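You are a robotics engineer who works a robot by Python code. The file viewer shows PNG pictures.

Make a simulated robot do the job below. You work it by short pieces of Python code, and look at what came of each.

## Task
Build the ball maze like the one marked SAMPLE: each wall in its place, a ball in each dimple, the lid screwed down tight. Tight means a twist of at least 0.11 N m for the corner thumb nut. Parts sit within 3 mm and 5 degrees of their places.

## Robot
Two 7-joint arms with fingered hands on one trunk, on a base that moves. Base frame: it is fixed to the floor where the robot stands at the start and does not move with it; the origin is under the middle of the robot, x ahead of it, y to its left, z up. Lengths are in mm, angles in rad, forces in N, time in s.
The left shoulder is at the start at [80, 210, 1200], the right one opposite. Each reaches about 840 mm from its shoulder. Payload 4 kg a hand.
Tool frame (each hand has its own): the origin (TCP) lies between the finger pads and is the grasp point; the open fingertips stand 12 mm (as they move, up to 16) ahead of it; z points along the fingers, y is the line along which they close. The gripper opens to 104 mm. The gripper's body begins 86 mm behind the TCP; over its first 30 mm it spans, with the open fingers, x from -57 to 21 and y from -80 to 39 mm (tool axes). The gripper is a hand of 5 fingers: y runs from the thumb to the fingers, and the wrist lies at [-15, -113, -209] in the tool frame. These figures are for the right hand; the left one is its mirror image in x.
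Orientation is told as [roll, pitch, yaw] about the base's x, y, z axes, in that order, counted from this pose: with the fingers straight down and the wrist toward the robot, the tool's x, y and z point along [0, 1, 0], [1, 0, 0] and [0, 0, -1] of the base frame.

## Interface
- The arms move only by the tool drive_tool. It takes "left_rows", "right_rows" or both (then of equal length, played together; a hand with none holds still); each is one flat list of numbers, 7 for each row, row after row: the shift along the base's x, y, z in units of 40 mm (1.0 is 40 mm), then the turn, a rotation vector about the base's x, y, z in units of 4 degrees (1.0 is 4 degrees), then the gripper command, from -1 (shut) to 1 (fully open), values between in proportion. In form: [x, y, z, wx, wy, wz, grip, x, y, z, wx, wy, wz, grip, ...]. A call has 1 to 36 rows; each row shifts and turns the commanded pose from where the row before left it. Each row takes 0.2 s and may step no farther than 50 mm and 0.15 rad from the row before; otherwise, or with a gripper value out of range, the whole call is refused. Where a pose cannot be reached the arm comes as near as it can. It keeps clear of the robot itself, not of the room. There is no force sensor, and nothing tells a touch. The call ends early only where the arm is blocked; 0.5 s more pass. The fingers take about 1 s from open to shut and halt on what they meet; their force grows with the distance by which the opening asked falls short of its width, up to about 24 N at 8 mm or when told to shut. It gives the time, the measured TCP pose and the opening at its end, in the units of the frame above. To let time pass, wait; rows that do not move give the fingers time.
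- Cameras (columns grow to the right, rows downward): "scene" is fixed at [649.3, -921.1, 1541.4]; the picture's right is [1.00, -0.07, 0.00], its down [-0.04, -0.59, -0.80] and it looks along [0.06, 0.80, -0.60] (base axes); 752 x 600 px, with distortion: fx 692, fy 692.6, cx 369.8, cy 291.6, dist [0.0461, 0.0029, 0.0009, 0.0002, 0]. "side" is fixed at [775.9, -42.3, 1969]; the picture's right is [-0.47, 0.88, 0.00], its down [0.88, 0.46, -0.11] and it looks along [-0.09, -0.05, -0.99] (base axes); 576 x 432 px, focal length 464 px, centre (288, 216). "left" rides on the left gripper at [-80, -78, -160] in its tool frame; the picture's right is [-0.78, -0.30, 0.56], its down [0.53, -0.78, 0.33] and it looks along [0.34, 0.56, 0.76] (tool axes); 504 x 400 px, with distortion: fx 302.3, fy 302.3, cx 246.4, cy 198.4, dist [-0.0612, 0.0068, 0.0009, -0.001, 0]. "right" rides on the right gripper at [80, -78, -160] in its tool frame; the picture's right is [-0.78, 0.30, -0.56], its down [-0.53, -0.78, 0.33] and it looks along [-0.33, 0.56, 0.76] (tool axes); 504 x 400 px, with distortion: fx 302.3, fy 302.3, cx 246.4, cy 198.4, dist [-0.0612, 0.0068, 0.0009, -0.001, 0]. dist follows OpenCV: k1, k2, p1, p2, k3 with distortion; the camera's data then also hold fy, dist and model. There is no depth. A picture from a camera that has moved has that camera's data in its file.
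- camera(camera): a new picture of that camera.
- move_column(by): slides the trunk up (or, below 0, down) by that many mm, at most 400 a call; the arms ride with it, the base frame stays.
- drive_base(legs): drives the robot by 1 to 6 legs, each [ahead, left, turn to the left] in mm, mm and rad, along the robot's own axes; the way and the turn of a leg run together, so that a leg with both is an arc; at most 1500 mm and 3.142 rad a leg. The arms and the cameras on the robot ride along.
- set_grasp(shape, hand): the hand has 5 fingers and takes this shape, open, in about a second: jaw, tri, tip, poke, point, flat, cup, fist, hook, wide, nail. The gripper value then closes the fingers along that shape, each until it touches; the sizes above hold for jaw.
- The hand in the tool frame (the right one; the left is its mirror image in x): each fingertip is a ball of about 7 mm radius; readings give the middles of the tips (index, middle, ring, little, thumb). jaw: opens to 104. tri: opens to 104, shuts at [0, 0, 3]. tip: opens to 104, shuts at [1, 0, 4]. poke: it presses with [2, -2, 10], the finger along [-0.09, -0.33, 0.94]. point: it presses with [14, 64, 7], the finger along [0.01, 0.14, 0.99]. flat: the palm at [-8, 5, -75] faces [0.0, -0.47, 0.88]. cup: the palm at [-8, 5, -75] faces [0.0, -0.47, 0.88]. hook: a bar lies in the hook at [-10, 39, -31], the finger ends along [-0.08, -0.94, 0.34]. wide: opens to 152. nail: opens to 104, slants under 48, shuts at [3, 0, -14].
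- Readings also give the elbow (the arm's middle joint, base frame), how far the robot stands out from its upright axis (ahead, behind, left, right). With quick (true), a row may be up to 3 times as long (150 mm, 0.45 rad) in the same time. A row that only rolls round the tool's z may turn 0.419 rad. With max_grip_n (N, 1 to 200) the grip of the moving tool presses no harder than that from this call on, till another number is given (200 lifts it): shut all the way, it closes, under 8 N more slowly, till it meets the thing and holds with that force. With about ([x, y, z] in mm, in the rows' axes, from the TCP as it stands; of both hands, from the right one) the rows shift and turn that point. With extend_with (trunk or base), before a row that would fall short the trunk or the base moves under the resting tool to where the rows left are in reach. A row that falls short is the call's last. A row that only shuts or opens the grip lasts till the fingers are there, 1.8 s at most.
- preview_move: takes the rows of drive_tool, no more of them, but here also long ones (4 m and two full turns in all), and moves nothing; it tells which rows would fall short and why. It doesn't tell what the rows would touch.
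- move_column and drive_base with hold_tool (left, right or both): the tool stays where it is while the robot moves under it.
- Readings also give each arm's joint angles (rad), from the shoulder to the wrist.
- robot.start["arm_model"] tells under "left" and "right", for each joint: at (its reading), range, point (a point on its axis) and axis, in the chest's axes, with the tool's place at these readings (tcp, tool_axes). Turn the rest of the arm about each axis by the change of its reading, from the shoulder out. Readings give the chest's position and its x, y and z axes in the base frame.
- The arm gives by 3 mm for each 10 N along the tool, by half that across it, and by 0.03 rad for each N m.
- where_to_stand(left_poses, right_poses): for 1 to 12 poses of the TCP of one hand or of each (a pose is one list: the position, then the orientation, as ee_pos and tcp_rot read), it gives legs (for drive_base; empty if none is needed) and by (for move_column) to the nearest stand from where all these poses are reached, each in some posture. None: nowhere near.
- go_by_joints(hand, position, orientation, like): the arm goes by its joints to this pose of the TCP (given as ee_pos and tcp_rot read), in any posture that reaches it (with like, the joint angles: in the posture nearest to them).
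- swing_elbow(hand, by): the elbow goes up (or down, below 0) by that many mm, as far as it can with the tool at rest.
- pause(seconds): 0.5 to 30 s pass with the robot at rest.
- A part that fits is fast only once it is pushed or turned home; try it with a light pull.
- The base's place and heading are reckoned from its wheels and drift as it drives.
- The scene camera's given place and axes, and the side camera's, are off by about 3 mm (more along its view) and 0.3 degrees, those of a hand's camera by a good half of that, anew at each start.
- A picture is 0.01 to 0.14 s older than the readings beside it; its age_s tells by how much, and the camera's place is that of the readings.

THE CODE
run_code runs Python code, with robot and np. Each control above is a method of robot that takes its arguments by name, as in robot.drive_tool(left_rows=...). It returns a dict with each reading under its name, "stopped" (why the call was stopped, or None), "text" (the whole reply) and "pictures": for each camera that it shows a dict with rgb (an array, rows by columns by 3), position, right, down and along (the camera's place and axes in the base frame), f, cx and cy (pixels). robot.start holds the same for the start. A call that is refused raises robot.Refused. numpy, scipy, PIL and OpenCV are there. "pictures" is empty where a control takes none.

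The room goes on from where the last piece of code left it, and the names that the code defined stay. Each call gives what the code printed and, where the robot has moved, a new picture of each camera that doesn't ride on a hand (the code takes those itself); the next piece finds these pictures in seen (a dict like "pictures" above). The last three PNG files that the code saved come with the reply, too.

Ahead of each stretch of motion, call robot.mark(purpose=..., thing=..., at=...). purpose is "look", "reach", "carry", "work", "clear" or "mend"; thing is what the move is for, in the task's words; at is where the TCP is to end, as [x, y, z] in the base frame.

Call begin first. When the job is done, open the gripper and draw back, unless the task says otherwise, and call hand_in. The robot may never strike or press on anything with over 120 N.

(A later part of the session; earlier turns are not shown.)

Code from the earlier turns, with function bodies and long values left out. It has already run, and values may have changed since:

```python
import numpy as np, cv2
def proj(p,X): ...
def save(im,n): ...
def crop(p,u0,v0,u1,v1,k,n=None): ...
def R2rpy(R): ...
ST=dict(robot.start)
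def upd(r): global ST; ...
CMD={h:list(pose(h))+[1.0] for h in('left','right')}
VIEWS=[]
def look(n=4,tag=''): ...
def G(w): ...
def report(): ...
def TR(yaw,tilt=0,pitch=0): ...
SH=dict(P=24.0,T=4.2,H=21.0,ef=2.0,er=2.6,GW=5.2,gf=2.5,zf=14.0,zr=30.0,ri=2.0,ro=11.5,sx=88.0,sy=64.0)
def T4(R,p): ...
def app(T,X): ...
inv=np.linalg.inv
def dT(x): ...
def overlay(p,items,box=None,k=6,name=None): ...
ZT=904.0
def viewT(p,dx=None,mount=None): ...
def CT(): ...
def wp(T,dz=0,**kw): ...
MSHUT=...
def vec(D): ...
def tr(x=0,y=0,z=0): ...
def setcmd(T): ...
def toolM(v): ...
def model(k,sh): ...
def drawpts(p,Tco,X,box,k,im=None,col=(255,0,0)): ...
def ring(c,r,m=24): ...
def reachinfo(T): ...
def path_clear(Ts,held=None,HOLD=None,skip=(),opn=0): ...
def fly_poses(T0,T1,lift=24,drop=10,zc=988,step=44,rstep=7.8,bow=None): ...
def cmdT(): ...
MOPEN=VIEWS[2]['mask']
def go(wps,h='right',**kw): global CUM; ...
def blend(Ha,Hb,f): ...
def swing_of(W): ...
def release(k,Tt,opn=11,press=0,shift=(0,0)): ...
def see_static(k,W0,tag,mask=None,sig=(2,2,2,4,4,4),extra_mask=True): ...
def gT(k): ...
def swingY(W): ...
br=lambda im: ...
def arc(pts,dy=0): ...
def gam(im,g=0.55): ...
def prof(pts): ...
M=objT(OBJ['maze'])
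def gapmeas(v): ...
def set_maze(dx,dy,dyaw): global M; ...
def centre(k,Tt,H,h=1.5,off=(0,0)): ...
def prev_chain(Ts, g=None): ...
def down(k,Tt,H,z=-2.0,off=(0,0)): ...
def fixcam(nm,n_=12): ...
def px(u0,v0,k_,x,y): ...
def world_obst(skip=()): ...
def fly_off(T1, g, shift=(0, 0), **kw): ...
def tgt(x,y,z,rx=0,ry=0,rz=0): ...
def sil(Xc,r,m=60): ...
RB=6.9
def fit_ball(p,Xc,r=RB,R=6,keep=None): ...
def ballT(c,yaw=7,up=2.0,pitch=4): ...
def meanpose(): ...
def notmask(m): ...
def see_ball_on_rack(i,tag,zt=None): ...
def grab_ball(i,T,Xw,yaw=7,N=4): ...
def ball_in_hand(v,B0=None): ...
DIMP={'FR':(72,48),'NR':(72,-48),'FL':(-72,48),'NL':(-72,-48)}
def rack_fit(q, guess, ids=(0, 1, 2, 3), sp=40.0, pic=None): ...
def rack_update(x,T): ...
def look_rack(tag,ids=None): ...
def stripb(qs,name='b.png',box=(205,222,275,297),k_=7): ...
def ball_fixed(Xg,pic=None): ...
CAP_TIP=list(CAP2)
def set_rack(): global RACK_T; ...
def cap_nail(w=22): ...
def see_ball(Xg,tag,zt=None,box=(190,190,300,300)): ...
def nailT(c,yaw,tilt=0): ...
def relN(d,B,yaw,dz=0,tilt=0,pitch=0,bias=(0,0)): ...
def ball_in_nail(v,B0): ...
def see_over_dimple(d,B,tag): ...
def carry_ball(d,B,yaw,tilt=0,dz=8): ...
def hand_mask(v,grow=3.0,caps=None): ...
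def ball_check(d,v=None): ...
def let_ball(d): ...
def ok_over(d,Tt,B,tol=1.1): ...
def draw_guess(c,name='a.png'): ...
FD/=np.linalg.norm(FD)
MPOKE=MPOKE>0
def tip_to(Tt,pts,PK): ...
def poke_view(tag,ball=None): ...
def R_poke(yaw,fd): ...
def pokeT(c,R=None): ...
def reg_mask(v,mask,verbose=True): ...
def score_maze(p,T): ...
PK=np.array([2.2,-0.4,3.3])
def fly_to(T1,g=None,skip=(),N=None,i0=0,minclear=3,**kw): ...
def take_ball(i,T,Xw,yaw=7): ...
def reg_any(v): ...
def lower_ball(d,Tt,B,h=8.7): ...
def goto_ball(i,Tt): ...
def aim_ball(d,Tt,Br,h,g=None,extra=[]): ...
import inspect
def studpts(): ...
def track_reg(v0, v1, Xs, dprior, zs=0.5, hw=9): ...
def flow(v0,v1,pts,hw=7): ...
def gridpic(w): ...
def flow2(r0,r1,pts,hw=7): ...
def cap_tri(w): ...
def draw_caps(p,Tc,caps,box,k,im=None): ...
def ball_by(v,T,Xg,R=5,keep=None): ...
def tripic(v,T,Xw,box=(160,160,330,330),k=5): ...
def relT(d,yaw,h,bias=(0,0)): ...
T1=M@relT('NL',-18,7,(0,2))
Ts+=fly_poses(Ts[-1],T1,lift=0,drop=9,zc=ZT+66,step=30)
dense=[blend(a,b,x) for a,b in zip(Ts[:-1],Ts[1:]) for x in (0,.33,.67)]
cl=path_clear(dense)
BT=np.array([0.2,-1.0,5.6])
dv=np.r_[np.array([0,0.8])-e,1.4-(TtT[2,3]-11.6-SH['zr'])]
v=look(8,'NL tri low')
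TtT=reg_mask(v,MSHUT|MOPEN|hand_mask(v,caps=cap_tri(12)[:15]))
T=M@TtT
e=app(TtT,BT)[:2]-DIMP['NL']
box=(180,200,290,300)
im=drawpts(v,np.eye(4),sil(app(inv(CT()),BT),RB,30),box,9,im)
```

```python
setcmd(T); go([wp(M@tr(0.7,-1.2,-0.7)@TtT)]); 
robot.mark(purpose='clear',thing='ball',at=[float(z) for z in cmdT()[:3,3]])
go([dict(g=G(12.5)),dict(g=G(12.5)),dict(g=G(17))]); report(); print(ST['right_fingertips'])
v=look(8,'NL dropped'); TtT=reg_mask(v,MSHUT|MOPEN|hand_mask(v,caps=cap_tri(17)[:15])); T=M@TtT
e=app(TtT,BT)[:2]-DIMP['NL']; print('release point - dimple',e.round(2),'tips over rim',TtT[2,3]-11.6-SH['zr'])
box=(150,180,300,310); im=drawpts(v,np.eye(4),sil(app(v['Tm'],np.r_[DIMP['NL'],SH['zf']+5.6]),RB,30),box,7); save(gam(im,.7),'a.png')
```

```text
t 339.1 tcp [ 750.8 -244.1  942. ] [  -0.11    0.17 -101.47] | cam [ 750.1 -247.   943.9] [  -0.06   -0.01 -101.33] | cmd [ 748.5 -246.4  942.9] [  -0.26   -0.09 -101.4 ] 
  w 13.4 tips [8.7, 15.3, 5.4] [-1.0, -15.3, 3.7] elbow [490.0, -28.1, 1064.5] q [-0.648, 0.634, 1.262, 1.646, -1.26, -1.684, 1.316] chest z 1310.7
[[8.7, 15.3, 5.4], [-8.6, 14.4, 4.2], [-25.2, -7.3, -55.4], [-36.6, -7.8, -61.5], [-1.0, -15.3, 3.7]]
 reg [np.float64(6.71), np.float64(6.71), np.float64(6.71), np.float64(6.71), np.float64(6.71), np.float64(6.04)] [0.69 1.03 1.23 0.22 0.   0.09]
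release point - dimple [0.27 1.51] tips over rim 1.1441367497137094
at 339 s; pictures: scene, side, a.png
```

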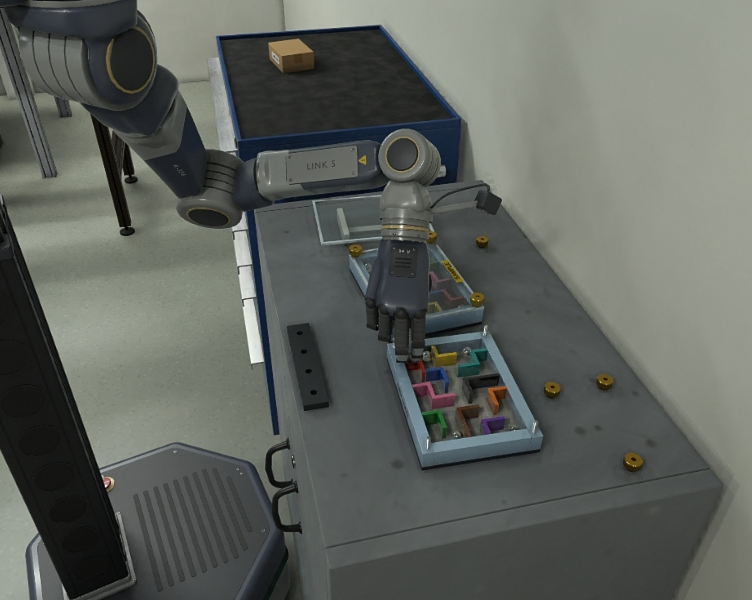

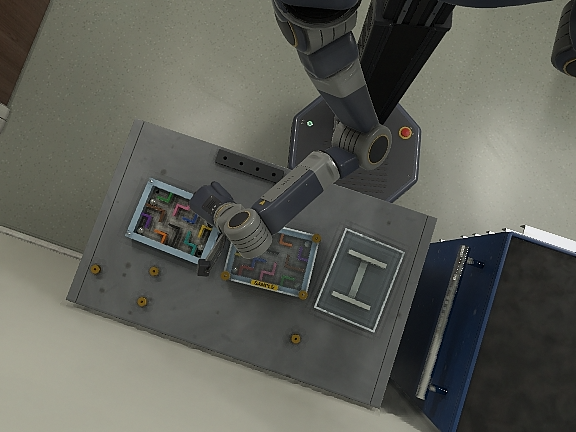

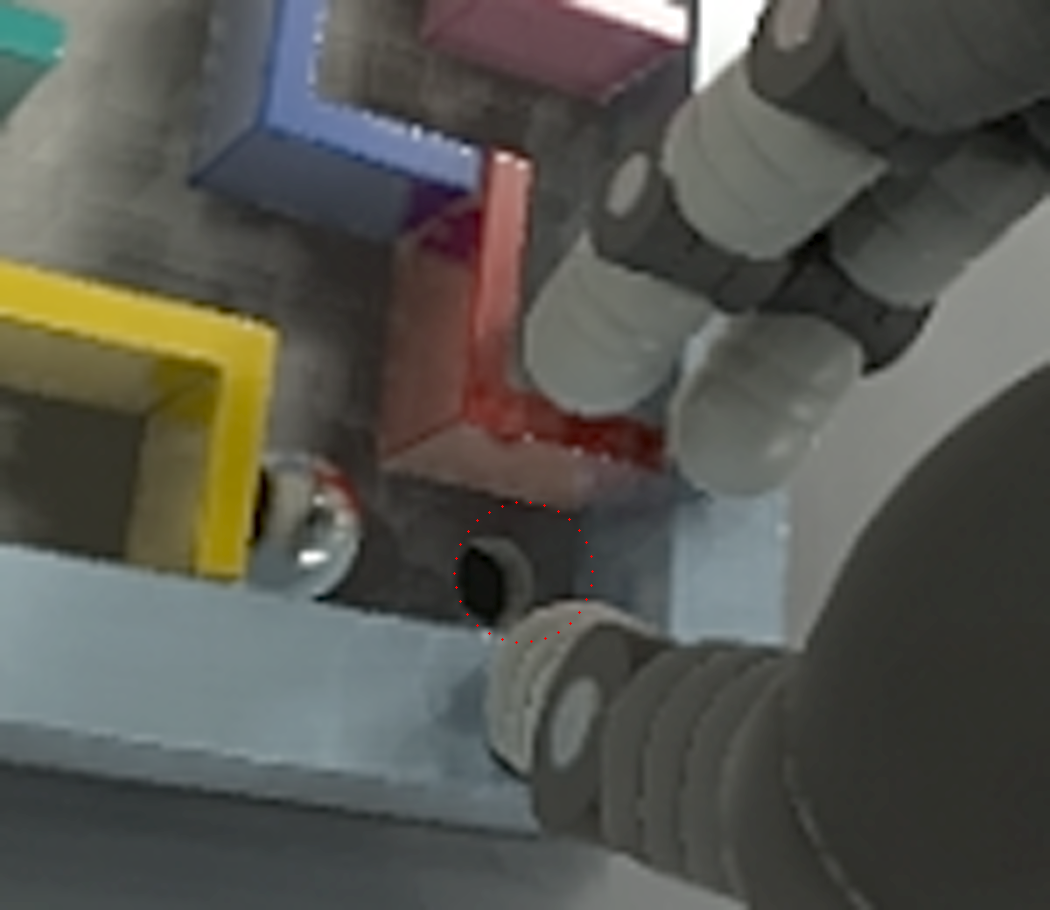

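```python
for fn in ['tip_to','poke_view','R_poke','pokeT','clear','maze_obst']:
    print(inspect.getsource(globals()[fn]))
print(PK,FD)
ZM=SH['zf']+RB
def ball_m(v,xy,R=4,keep=None):
    Xc=fit_ball(v,app(v['Tm'],np.r_[xy,ZM]),R=R,keep=keep); Ti=inv(v['Tm']); C_=Ti[:3,3]; X=app(Ti,Xc); return C_+(X-C_)*(ZM-C_[2])/(X-C_)[2]
BM={}
for k,xy in (('NL',(-73,-22)),('FL',(-69,28)),('NR',(70.5,-22))):
    BM[k]=ball_m(v,xy); print(k,BM[k].round(1))
im=gam(crop(v,0,0,330,300,4))
for k in BM: im=drawpts(v,np.eye(4),sil(app(v['Tm'],BM[k]),RB,30),(0,0,330,300),4,im)
save(im,'a.png')
print([ (w['tag'],toolM(w)[:3,3].round(1).tolist(), app(toolM(w),w['tips'][0]).round(1).tolist()) for w in VIEWS[133:142] if 'Tm' in w])
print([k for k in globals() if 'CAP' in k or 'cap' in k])
```

```text
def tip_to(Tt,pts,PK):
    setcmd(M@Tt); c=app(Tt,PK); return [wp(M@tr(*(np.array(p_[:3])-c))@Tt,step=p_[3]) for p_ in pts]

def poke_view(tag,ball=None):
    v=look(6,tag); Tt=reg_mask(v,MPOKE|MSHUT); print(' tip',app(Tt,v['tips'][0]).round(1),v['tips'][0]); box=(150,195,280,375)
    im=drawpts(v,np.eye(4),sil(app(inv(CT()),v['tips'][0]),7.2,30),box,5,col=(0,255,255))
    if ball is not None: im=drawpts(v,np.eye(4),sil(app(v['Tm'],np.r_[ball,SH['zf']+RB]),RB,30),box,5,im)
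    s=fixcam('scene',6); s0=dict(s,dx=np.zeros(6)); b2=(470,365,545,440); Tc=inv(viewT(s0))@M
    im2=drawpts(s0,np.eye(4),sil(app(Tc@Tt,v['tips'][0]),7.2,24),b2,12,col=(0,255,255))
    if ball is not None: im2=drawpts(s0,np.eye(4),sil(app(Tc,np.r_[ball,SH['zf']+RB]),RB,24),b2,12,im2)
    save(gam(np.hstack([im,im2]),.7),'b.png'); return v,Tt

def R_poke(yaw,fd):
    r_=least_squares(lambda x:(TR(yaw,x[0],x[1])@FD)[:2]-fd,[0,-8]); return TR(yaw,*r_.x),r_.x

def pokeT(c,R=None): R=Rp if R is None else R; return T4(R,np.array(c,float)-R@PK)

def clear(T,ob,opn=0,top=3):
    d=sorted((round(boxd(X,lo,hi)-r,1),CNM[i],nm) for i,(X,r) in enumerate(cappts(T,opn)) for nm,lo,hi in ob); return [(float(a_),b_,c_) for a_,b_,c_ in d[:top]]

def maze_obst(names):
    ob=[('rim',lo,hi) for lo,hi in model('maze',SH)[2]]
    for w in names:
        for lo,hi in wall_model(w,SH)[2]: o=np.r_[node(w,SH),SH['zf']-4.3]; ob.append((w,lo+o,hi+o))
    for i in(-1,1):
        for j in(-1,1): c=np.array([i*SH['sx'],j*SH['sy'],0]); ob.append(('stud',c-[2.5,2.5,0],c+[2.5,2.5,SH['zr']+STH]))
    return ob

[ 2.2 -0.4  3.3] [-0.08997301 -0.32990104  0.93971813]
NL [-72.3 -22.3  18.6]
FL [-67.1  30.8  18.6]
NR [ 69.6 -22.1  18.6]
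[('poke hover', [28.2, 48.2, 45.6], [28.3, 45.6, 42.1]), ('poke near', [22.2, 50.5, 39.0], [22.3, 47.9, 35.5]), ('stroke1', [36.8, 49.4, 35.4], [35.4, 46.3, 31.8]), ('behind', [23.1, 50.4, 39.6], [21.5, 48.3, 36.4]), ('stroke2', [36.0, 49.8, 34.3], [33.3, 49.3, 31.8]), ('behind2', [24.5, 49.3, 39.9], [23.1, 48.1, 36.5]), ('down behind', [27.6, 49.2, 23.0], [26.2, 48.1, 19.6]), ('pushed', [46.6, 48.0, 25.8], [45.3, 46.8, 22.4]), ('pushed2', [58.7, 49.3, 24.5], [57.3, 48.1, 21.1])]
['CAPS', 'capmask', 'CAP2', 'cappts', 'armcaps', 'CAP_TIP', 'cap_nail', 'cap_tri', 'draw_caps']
at 339 s; pictures: a.png
```

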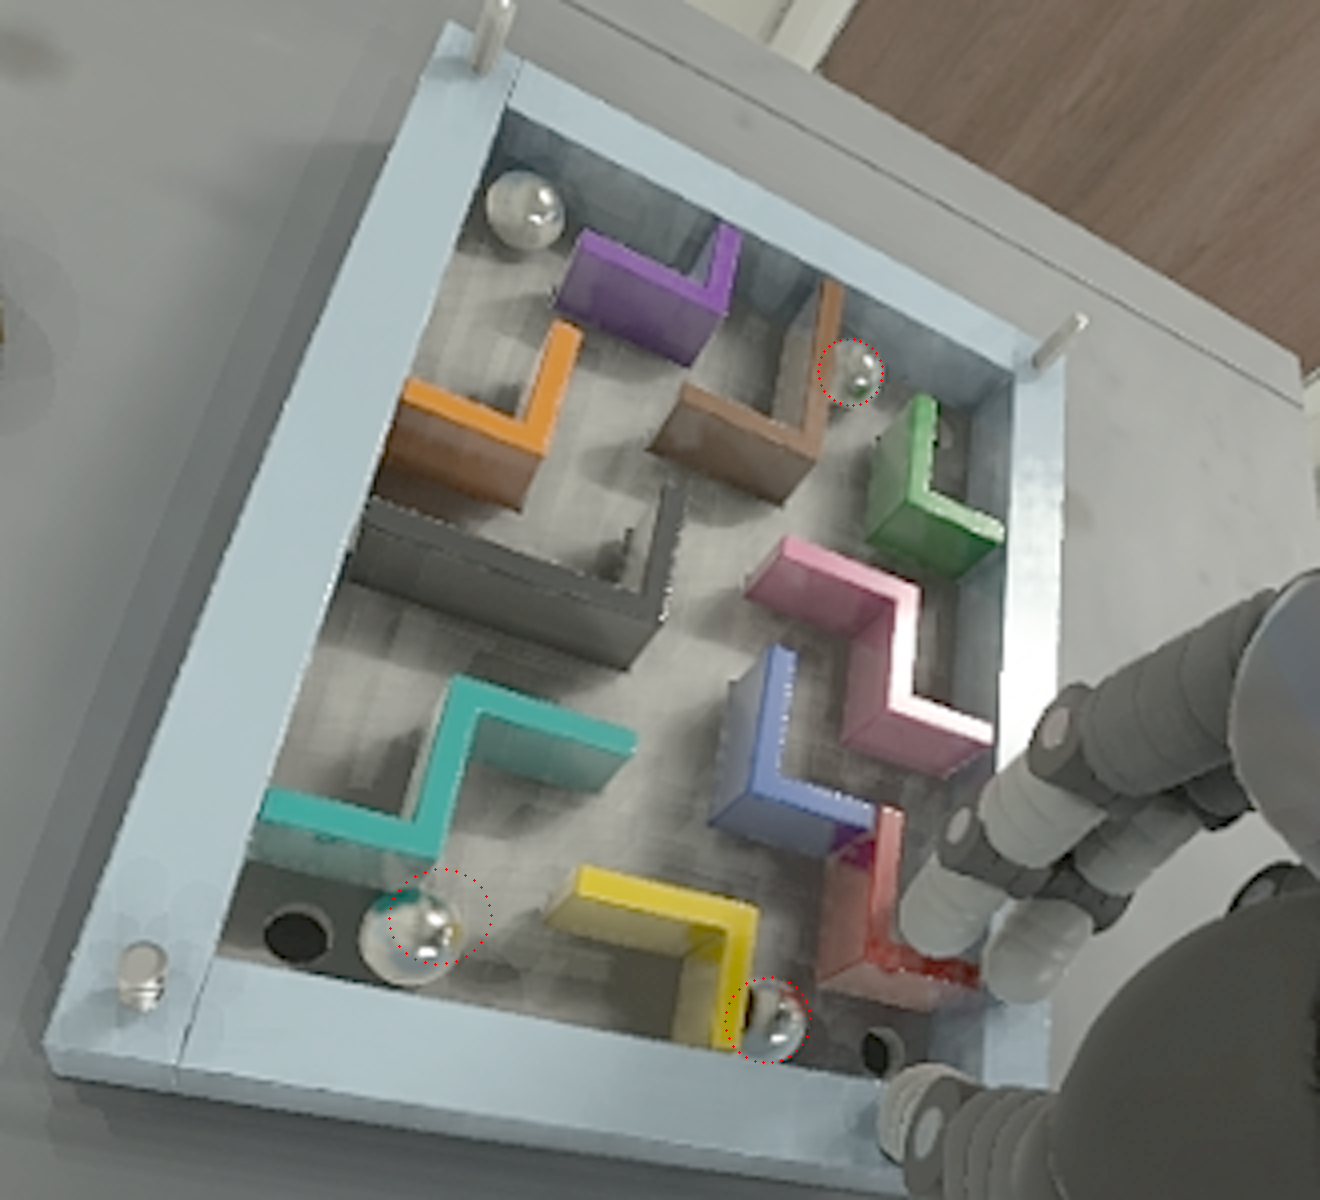

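```python
BM['FL']=ball_m(v,(-71,34),R=3); print(BM['FL'])
w=VIEWS[141]; print(w['tips'],np.degrees(R2rpy(w['R'])), vec(toolM(w)))
im=gam(crop(w,150,120,400,400,4))
for t_ in w['tips']: im=drawpts(w,np.eye(4),sil(app(inv(CT()),t_),7.2,30),(150,120,400,400),4,im,col=(0,255,255))
save(im,'a.png')
for yaw in (0,90,180): print(R_poke(yaw,(0,0))[1])
```

```text
[-73.03857066  34.16530803  18.61838167]
[[  1.5   0.1   3.5]
 [ -9.   -4.2 -46.7]
 [-24.2  -6.5 -55.2]
 [-37.   -7.9 -60.2]
 [  6.2  -3.  -40.7]] [  0.97402825 -12.08940948  74.71369649] [  58.6891591    49.27362083   24.5100346    96.5075157  -142.25224941  -14.16035362]
[  5.46909497 -19.26276941]
[  5.46909497 -19.26276941]
[  5.46909497 -19.26276941]
at 339 s; pictures: a.png
```

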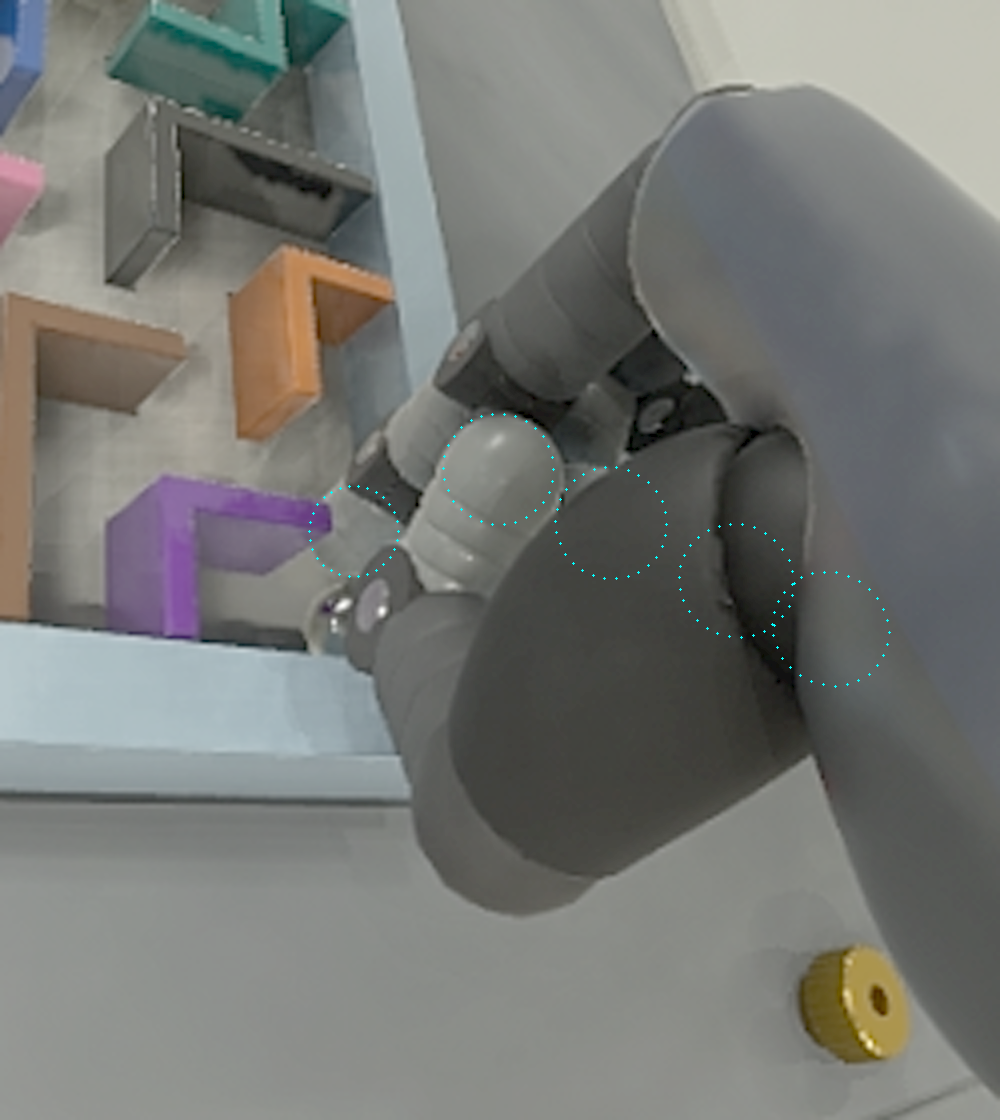

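```python
def cap_poke():
    C=[list(c) for c in CAP_TIP]; A=lambda *a:np.array(a,float)
    ti,di,pi_=A(2,-.4,3.3),A(3.7,5.9,-14.6),A(7,14,-38); tt,it,mt=A(6,-3,-41),A(4,-22.5,-27),A(0,-40,-52)
    C[0]=[tt,it,8.2]; C[1]=[ti,di,7.2]; C[2]=[it,mt,10]; C[3]=[mt,A(0,-45,-85),15]; C[4]=[di,pi_,8.2]; C[5]=[pi_,A(14,28,-85),9]
    return [(np.array(c[0],float),np.array(c[1],float),c[2]) for c in C]
CAP2=cap_poke(); w=VIEWS[141]; save(gam(draw_caps(w,inv(CT()),CAP2[:6],(150,120,400,400),4)),'a.png')
PK=np.array([2.0,-0.3,3.4])
def pokeR(yaw,pitch=-12,tilt=5): return TR(yaw,tilt,pitch)
def scan(pts,yaws,**kw):
    for yaw in yaws:
        R_=pokeR(yaw,**kw); Ts=[M@T4(R_,np.array(p_,float)-R_@PK) for p_ in pts]; print(yaw,(R_@FD)[:2].round(2),reachinfo(Ts[-1]),path_clear(Ts))
print('FL'); scan([(-72,17.5,21),(-72,25,21),(-72,32,21)],(-10,10,30,50,70))
print('NL'); scan([(-72,-22.3,31.5),(-72,-32,31.5),(-72,-42,28),(-72,-23,21),(-72,-32,21)],(100,120,140,160,175))
print('NR'); scan([(71,-22.3,31.5),(71,-32,31.5),(71,-42,28),(71,-23,21),(71.5,-32,21)],(90,150,165,180,195))
```

```text
FL
-10 [-0.13  0.01] 453 [(1.6, 2, 'idxtip', 'teal'), (2.0, 0, 'idxtip', 'yellow'), (2.3, 0, 'idxtip', 'rim'), (13.9, 0, 'idxtip', 'table')]
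10 [-0.12 -0.03] 405 [(1.6, 2, 'idxtip', 'teal'), (2.2, 0, 'idxtip', 'yellow'), (2.3, 0, 'idxtip', 'rim'), (13.9, 0, 'idxtip', 'table')]
30 [-0.11 -0.07] 363 [(1.7, 2, 'idxtip', 'teal'), (2.3, 0, 'idxtip', 'rim'), (2.4, 0, 'idxtip', 'yellow'), (13.9, 0, 'idxtip', 'table')]
50 [-0.08 -0.1 ] 337 [(1.9, 2, 'idxtip', 'teal'), (2.3, 0, 'idxtip', 'rim'), (2.7, 0, 'idxtip', 'yellow'), (13.9, 0, 'idxtip', 'table')]
70 [-0.04 -0.12] 333 [(2.2, 2, 'idxtip', 'teal'), (2.4, 0, 'idxtip', 'rim'), (3.0, 0, 'idxtip', 'yellow'), (13.9, 0, 'idxtip', 'table')]
NL
100 [ 0.03 -0.12] 327 [(0.5, 3, 'idxtip', 'yellow'), (2.2, 3, 'idxtip', 'rim'), (2.4, 2, 'idxtip', 'red'), (8.7, 4, 'th2', 'stud')]
120 [ 0.07 -0.11] 369 [(0.6, 3, 'idxtip', 'yellow'), (1.9, 3, 'idxtip', 'rim'), (2.3, 2, 'idxtip', 'red'), (13.9, 3, 'idxtip', 'table')]
140 [ 0.1  -0.08] 416 [(0.9, 3, 'idxtip', 'yellow'), (1.6, 3, 'idxtip', 'rim'), (2.3, 2, 'idxtip', 'red'), (12.1, 3, 'th2', 'blue')]
160 [ 0.12 -0.04] 460 [(1.1, 0, 'idxtip', 'yellow'), (1.4, 3, 'idxtip', 'rim'), (2.3, 2, 'idxtip', 'red'), (8.4, 3, 'th2', 'blue')]
175 [ 0.13 -0.  ] 490 [(1.1, 0, 'idxtip', 'yellow'), (1.4, 3, 'idxtip', 'rim'), (2.3, 2, 'idxtip', 'red'), (7.9, 3, 'th2', 'blue')]
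NR
90 [ 0.01 -0.13] 393 [(0.4, 3, 'idxtip', 'brown'), (2.1, 1, 'idxtip', 'green'), (2.3, 4, 'th2', 'stud'), (2.9, 4, 'idxtip', 'rim')]
150 [ 0.11 -0.06] 533 [(0.4, 2, 'th2', 'stud'), (1.0, 3, 'idxtip', 'brown'), (1.5, 4, 'idxtip', 'green'), (2.8, 4, 'idxtip', 'rim')]
165 [ 0.12 -0.03] 562 [(1.1, 0, 'idxtip', 'brown'), (1.4, 4, 'idxtip', 'green'), (2.8, 4, 'idxtip', 'rim'), (6.3, 2, 'th2', 'stud')]
180 [0.13 0.01] 585 [(1.1, 0, 'idxtip', 'brown'), (1.3, 4, 'idxtip', 'green'), (2.8, 4, 'idxtip', 'rim'), (12.7, 2, 'th2', 'stud')]
195 [0.12 0.04] 601 [(1.0, 0, 'idxtip', 'brown'), (1.3, 4, 'idxtip', 'green'), (2.8, 4, 'idxtip', 'rim'), (13.9, 3, 'idxtip', 'table')]
at 339 s; pictures: a.png
```

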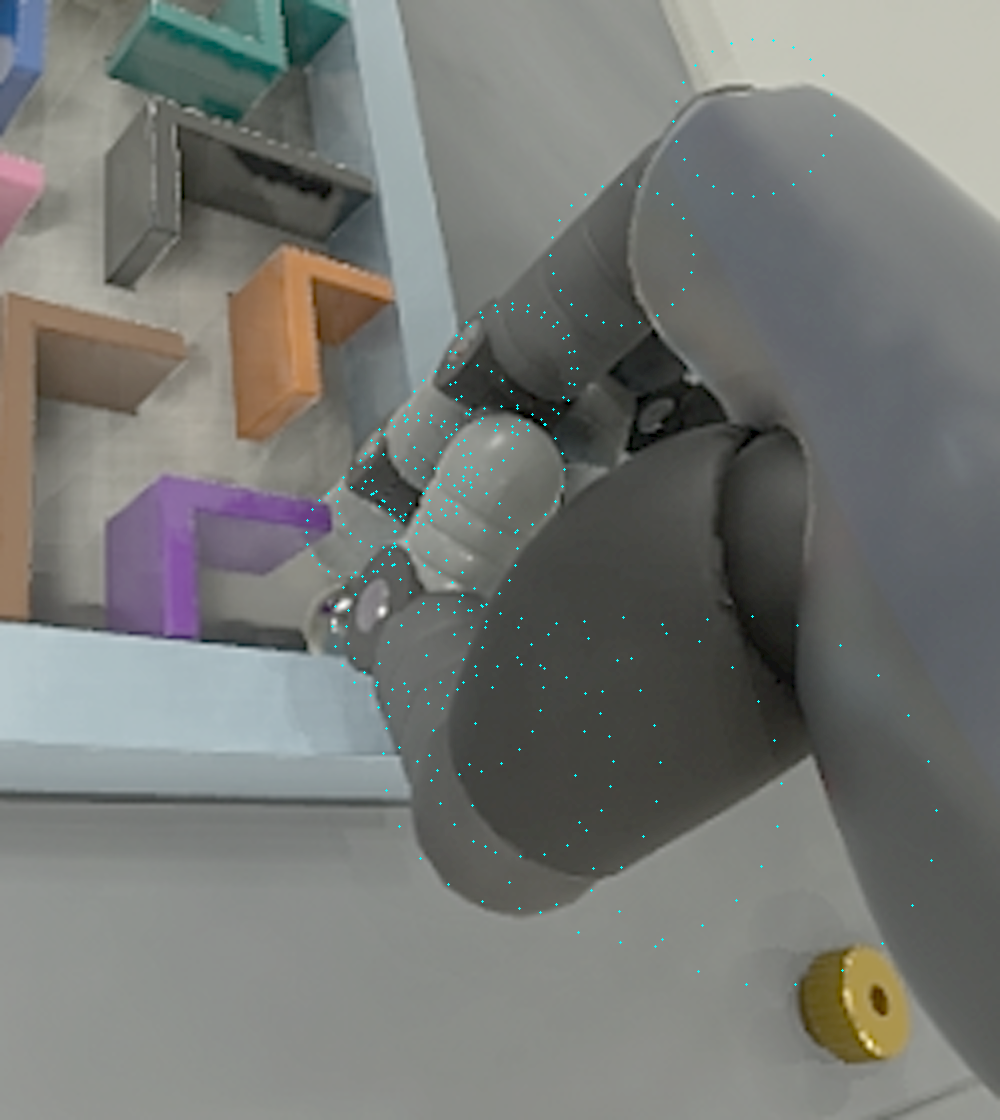

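```python
setcmd(M@TtT); R_=pokeR(5,-14); P=lambda p_,R_=None:M@T4(R_,np.array(p_,float)-R_@PK)
robot.mark(purpose='reach',thing='ball',at=[float(z) for z in P((-72,17.5,21),R_)[:3,3]])
Tu=P((-72,12,84),R_); CAP2=cap_tri(17)
Ts=fly_poses(cmdT(),Tu,lift=20,drop=0,zc=Tu[2,3]); print(len(Ts),path_clear(Ts))
RN=pokeR(176,-14); prev_chain([Tu,P((-72,17.5,21),R_),P((-72,32,21),R_),P((-72,25,70),R_),P((-72,-22,70),RN),P((-72,-22,21),RN),P((-72,-42,28),RN),P((71,-22,60),RN),P((71,-22,21),RN),P((71,-42,28),RN)])
go([wp(T_,step=50,rstep=8.55) for T_ in Ts]); report()
upd(robot.set_grasp(shape='poke',hand='right')); CMD['right'][2]=1.0; CAP2=cap_poke()
go([wp(P((-72,17.5,60),R_),step=24),wp(P((-72,17.5,41),R_),step=19)],max_grip_n=200); report()
def pview(tag,key=None,xy=None,box=(150,170,300,340),R=4,fit=True):
    v=look(6,tag); Tt=reg_mask(v,MPOKE|MSHUT); c=app(Tt,PK); print(' tip',c.round(1),v['tips'][0])
    im=overlay(v,[(v['Tm'],model('maze',SH))],box,5); im=drawpts(v,np.eye(4),sil(app(inv(CT()),PK),7.2,30),box,5,im,col=(0,0,255))
    s=fixcam('scene',6); s0=dict(s,dx=np.zeros(6)); uu=proj(s,app(M,c)).round().astype(int); b2=(uu[0]-35,uu[1]-30,uu[0]+35,uu[1]+40); Tc=inv(viewT(s0))@M
    im2=drawpts(s0,np.eye(4),sil(app(Tc,c),7.2,24),b2,12,col=(0,0,255))
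    if key:
        im=drawpts(v,v['Tm'],ring(np.r_[DIMP[key],SH['zf']],4.0),box,5,im,col=(255,255,0))
        BM[key]=ball_m(v,BM[key][:2] if xy is None else xy,R=R) if fit else np.r_[xy,ZM]; print(' ball',BM[key].round(1))
        im=drawpts(v,np.eye(4),sil(app(v['Tm'],BM[key]),RB,30),box,5,im); im2=drawpts(s0,np.eye(4),sil(app(Tc,BM[key]),RB,24),b2,12,im2)
    h=min(len(im),len(im2)); save(gam(np.hstack([im[:h],im2[:h]]),.7),'b.png'); return v,Tt
v,TtP=pview('FL poke hover','FL')
```

```text
7 [(8.5, 0, 'thumbtip', 'rim'), (9.3, 0, 'm3', 'red'), (11.0, 0, 'thumbtip', 'stud'), (17.5, 0, 'idxtip', 'blue')]
16 every row is in reach
right fingertips at the last pose, as now bent (base frame): [[762.0, -371.0, 931.0], [779.0, -370.0, 930.0], [803.0, -404.0, 981.0], [815.0, -406.0, 986.0], [774.0, -401.0, 924.0]]
t 341.0 tcp [ 805.7 -237.5  987. ] [  5.39 -13.64 -78.78] | cam [ 805.7 -239.7  988.1] [  5.41 -13.75 -78.81] | cmd [ 805.3 -238.6  987.8] [  5.   -14.   -78.62] 
  w 13.5 tips [8.7, 15.3, 5.4] [-1.0, -15.3, 3.7] elbow [465.5, -46.8, 1046.2] q [-0.721, 0.531, 1.101, 1.689, -1.295, -1.487, 1.173] chest z 1310.3
t 343.7 tcp [ 810.5 -237.2  945.1] [  5.33 -13.87 -78.72] | cam [ 810.7 -238.6  944.8] [  5.33 -13.93 -78.74] | cmd [ 810.8 -237.9  944.8] [  5.   -14.   -78.62] 
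  w 0.0 tips [2.3, 2.1, 3.4] [5.7, -2.9, -41.9] elbow [456.7, -62.8, 1041.7] q [-0.731, 0.466, 1.126, 1.59, -1.255, -1.438, 1.297] chest z 1310.3
 reg [np.float64(5.7), np.float64(5.7), np.float64(5.7), np.float64(5.7), np.float64(5.7), np.float64(5.05)] [-1.09 -0.05 -0.49 -0.06 -0.06  0.16]
 tip [-70.2  17.5  41.6] [2.3 2.1 3.4]
 ball [-72.2  34.5  18.6]
at 344 s; pictures: scene, side, b.png
```

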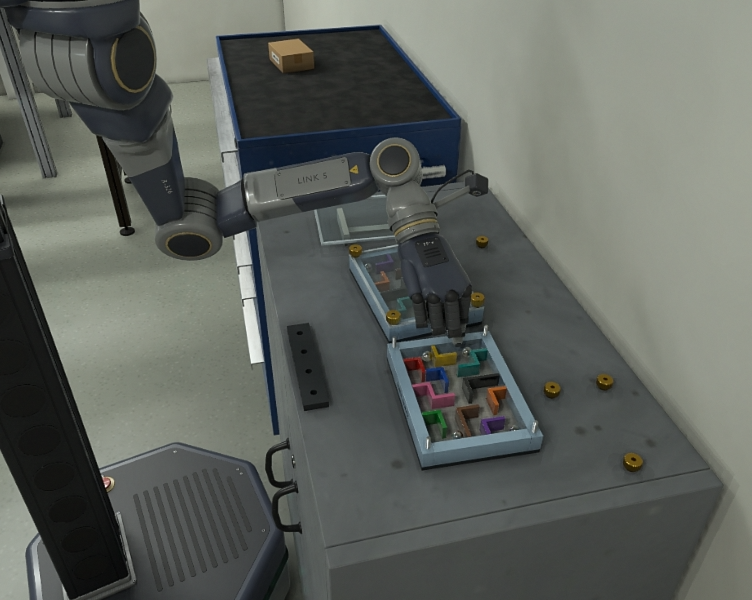

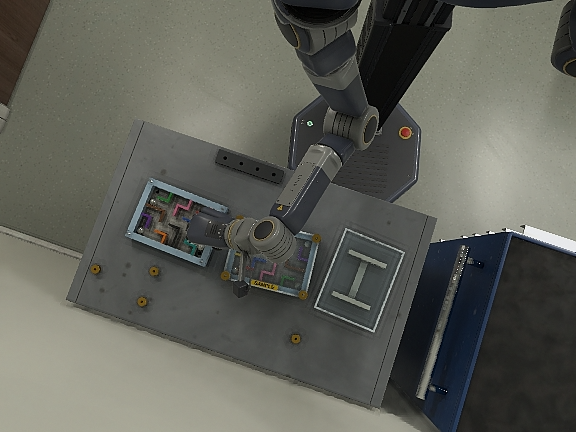

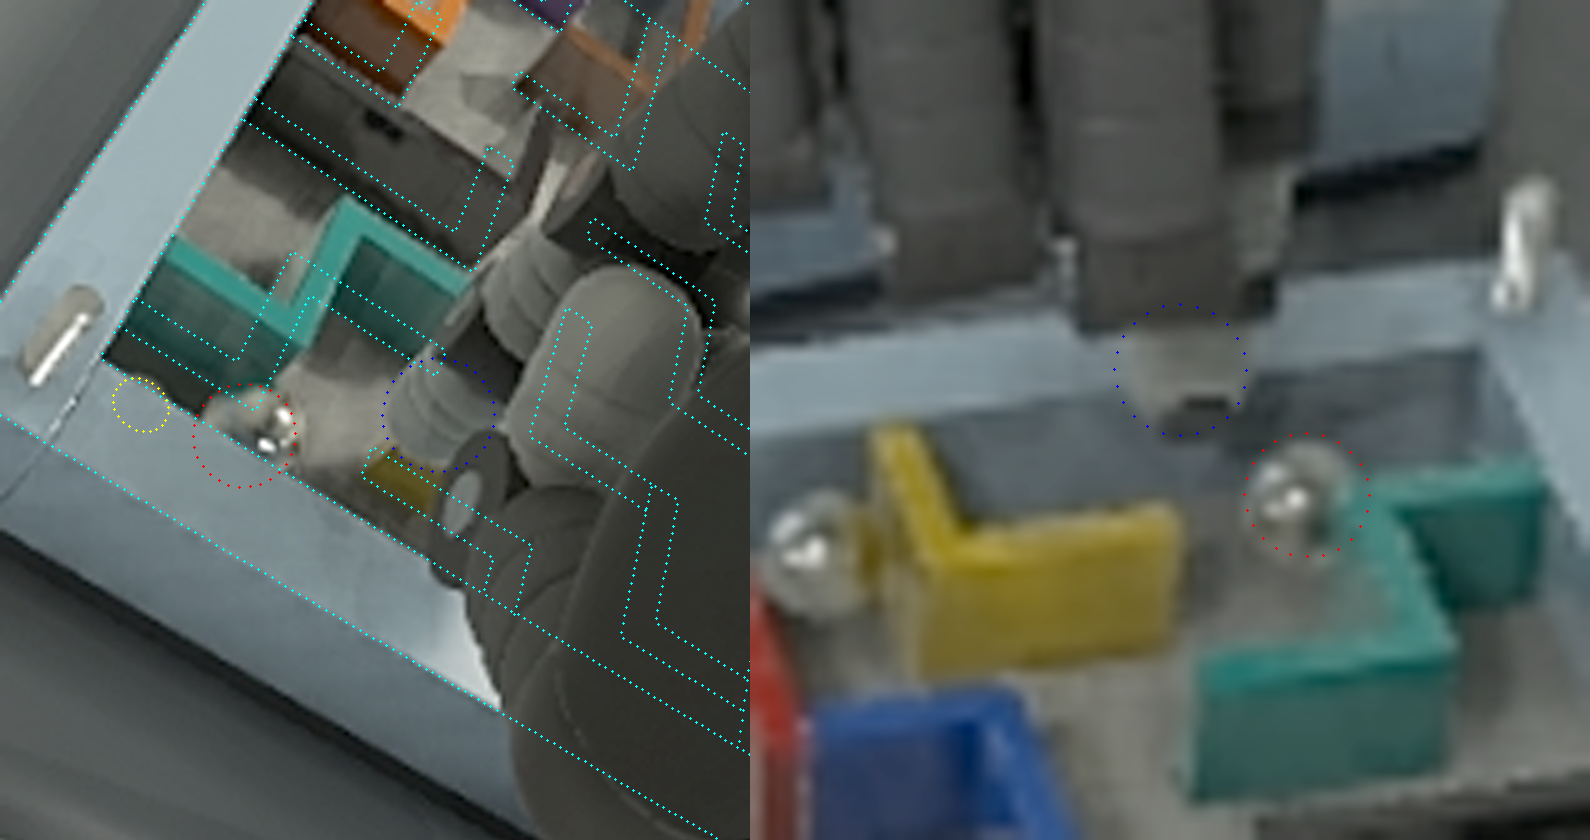

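```python
robot.mark(purpose='work',thing='ball',at=[float(z) for z in P((-72.5,32.5,21),R_)[:3,3]])
go(tip_to(TtP,[(-72.6,17.2,32,10),(-72.6,17.2,21,8),(-72.6,32.3,21,3.8)],PK)); report()
v,TtP=pview('FL pushed','FL',xy=(-72,48),R=3)
```

```text
t 345.4 tcp [ 826.8 -233.9  924.5] [  5.33 -13.87 -78.72] | cam [ 826.5 -234.9  924. ] [  5.28 -13.91 -78.77] | cmd [ 825.4 -235.7  924.8] [  5.4  -13.87 -78.92] 
  w 0.0 tips [2.3, 2.1, 3.4] [5.7, -2.9, -41.9] elbow [466.7, -56.8, 1044.0] q [-0.686, 0.501, 1.127, 1.48, -1.286, -1.377, 1.358] chest z 1310.6
 reg [np.float64(5.83), np.float64(5.83), np.float64(5.83), np.float64(5.83), np.float64(5.83), np.float64(5.83)] [ 0.72  1.02 -0.03  0.   -0.16  0.13]
 tip [-73.9  32.5  20.4] [2.3 2.1 3.4]
 ball [-73.   47.9  18.6]
at 345 s; pictures: scene, side, b.png
```

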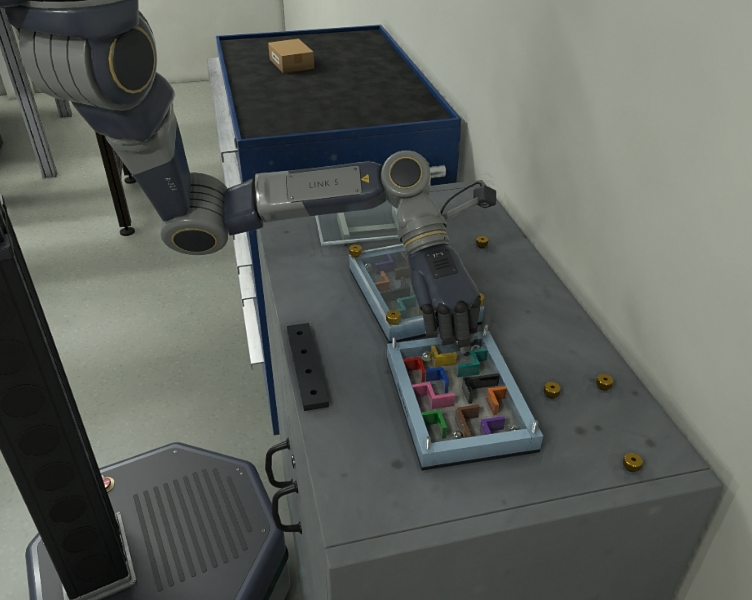

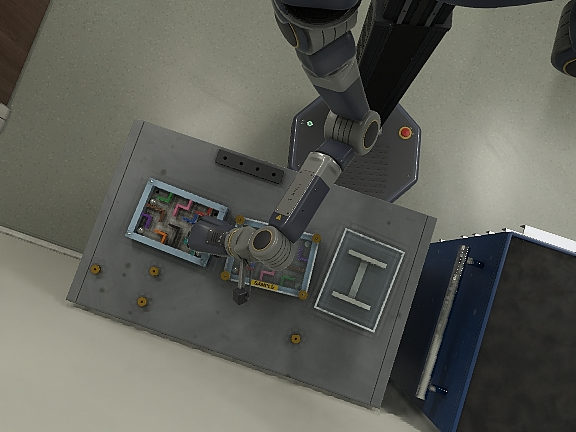

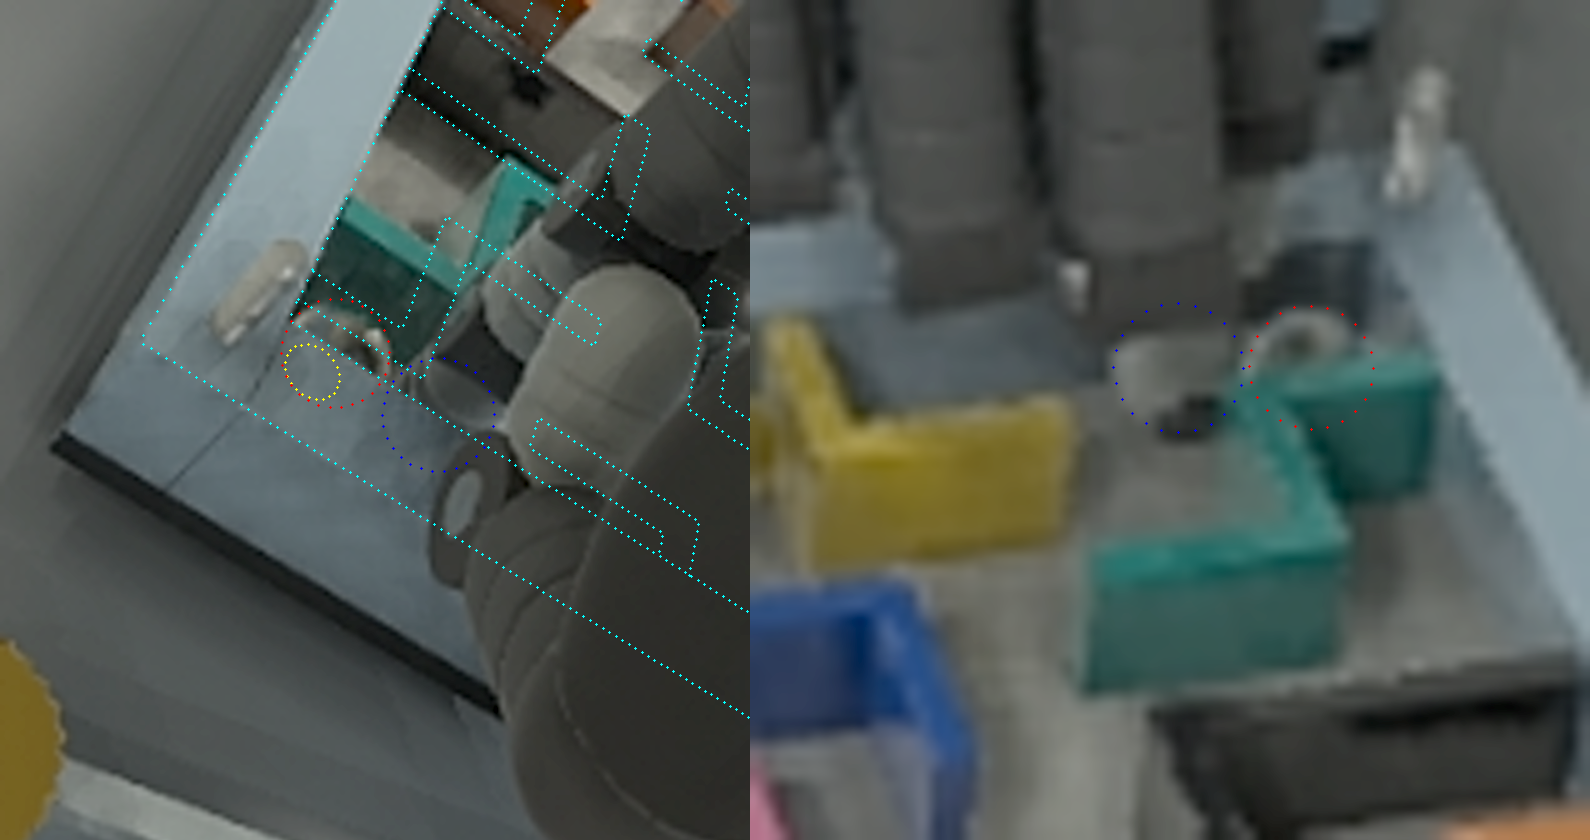

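```python
setcmd(M@TtP); c=app(TtP,PK)
robot.mark(purpose='reach',thing='ball',at=[float(z) for z in P((-72,-22.3,32),RN)[:3,3]])
Ta=M@tr(1,-2.5,9)@TtP; Tb=M@tr(1,-3,28)@TtP
Ts=[Ta,Tb]+fly_poses(Tb,P((-72,-22.6,38.5),RN),lift=0,drop=14,zc=ZT+62); print(len(Ts),path_clear(Ts[1:]))
go([wp(T_,step=50,rstep=8.55) for T_ in Ts]); report()
v,TtP=pview('NL poke hover','NL',R=2)
```

```text
25 [(5.3, 23, 'idxtip', 'yellow'), (6.1, 23, 'idxtip', 'rim'), (10.1, 23, 'idxtip', 'red'), (15.2, 0, 'idxtip', 'teal')]
t 351.4 tcp [ 775.6 -241.6  941.1] [  4.93 -13.98  92.65] | cam [ 775.3 -240.8  942.7] [  4.85 -14.03  92.67] | cmd [ 775.6 -242.8  942.3] [  5.   -14.    92.38] 
  w 0.0 tips [2.3, 2.1, 3.4] [5.7, -2.9, -41.9] elbow [512.4, -414.7, 1143.7] q [-1.672, -0.99, 1.74, 1.094, 1.862, -1.597, -1.653] chest z 1310.9
 reg [np.float64(5.27), np.float64(5.27), np.float64(5.27), np.float64(5.27), np.float64(5.27), np.float64(3.12)] [ 0.57  0.45  1.09 -0.04  0.08  0.19]
 tip [-74.7 -22.9  37.6] [2.3 2.1 3.4]
 ball [-72.4 -21.7  18.6]
at 351 s; pictures: scene, side, b.png
```

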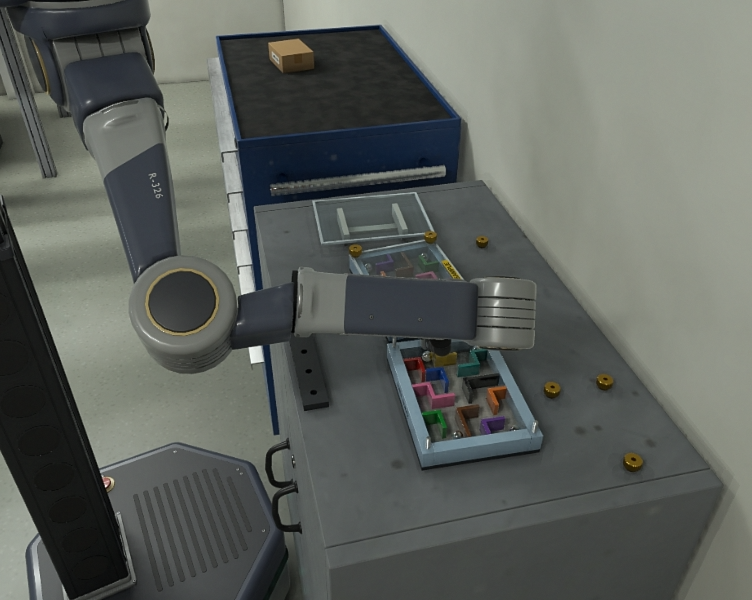

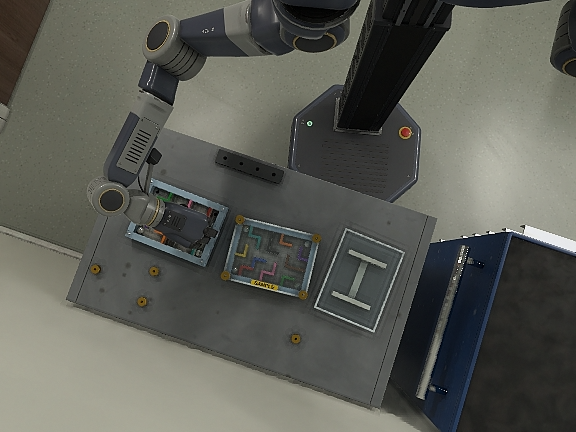

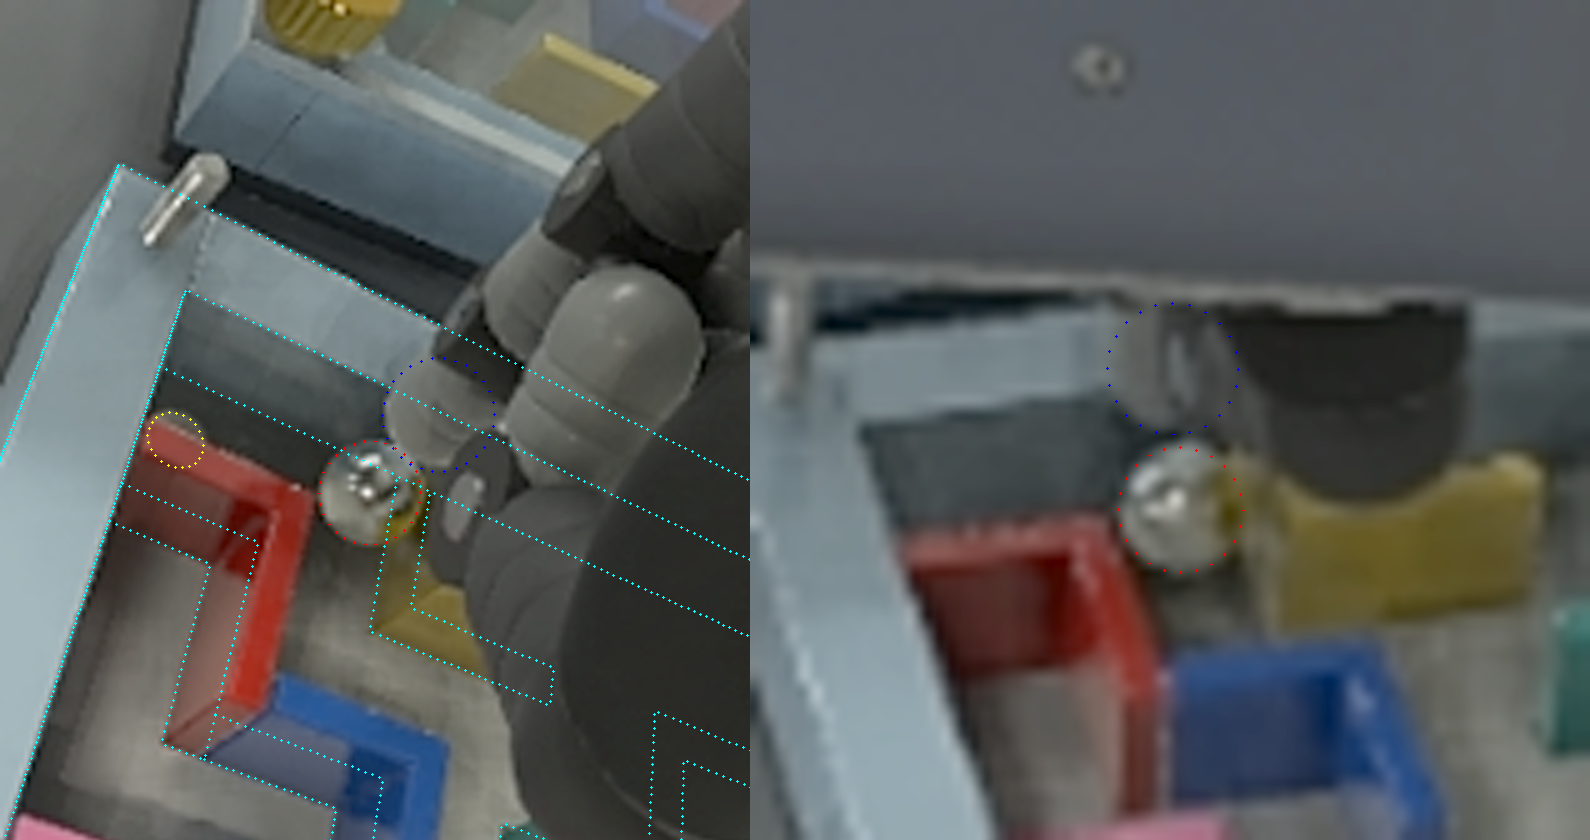

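```python
robot.mark(purpose='work',thing='ball',at=[float(z) for z in P((-72,-33,21),RN)[:3,3]])
go(tip_to(TtP,[(-72.0,-21.9,34.5,6),(-72.0,-21.9,31.0,6)],PK)); report()
v,TtP=pview('NL on ball','NL',R=2)
```

```text
t 352.1 tcp [ 777.3 -242.9  934.6] [  4.93 -14.09  92.65] | cam [ 777.5 -244.2  934.7] [  4.86 -13.99  92.69] | cmd [ 776.3 -242.7  934.8] [  4.8  -13.95  92.49] 
  w 0.0 tips [2.3, 2.1, 3.4] [5.7, -2.9, -41.9] elbow [519.3, -414.1, 1140.5] q [-1.686, -0.988, 1.74, 1.059, 1.862, -1.597, -1.677] chest z 1310.9
 reg [np.float64(5.26), np.float64(5.26), np.float64(5.26), np.float64(5.26), np.float64(4.91), np.float64(3.81)] [ 1.51  0.45 -0.37 -0.09  0.03  0.24]
 tip [-72.  -21.   31.1] [2.3 2.1 3.4]
 ball [-72.1 -22.3  18.6]
at 352 s; pictures: scene, side, b.png
```

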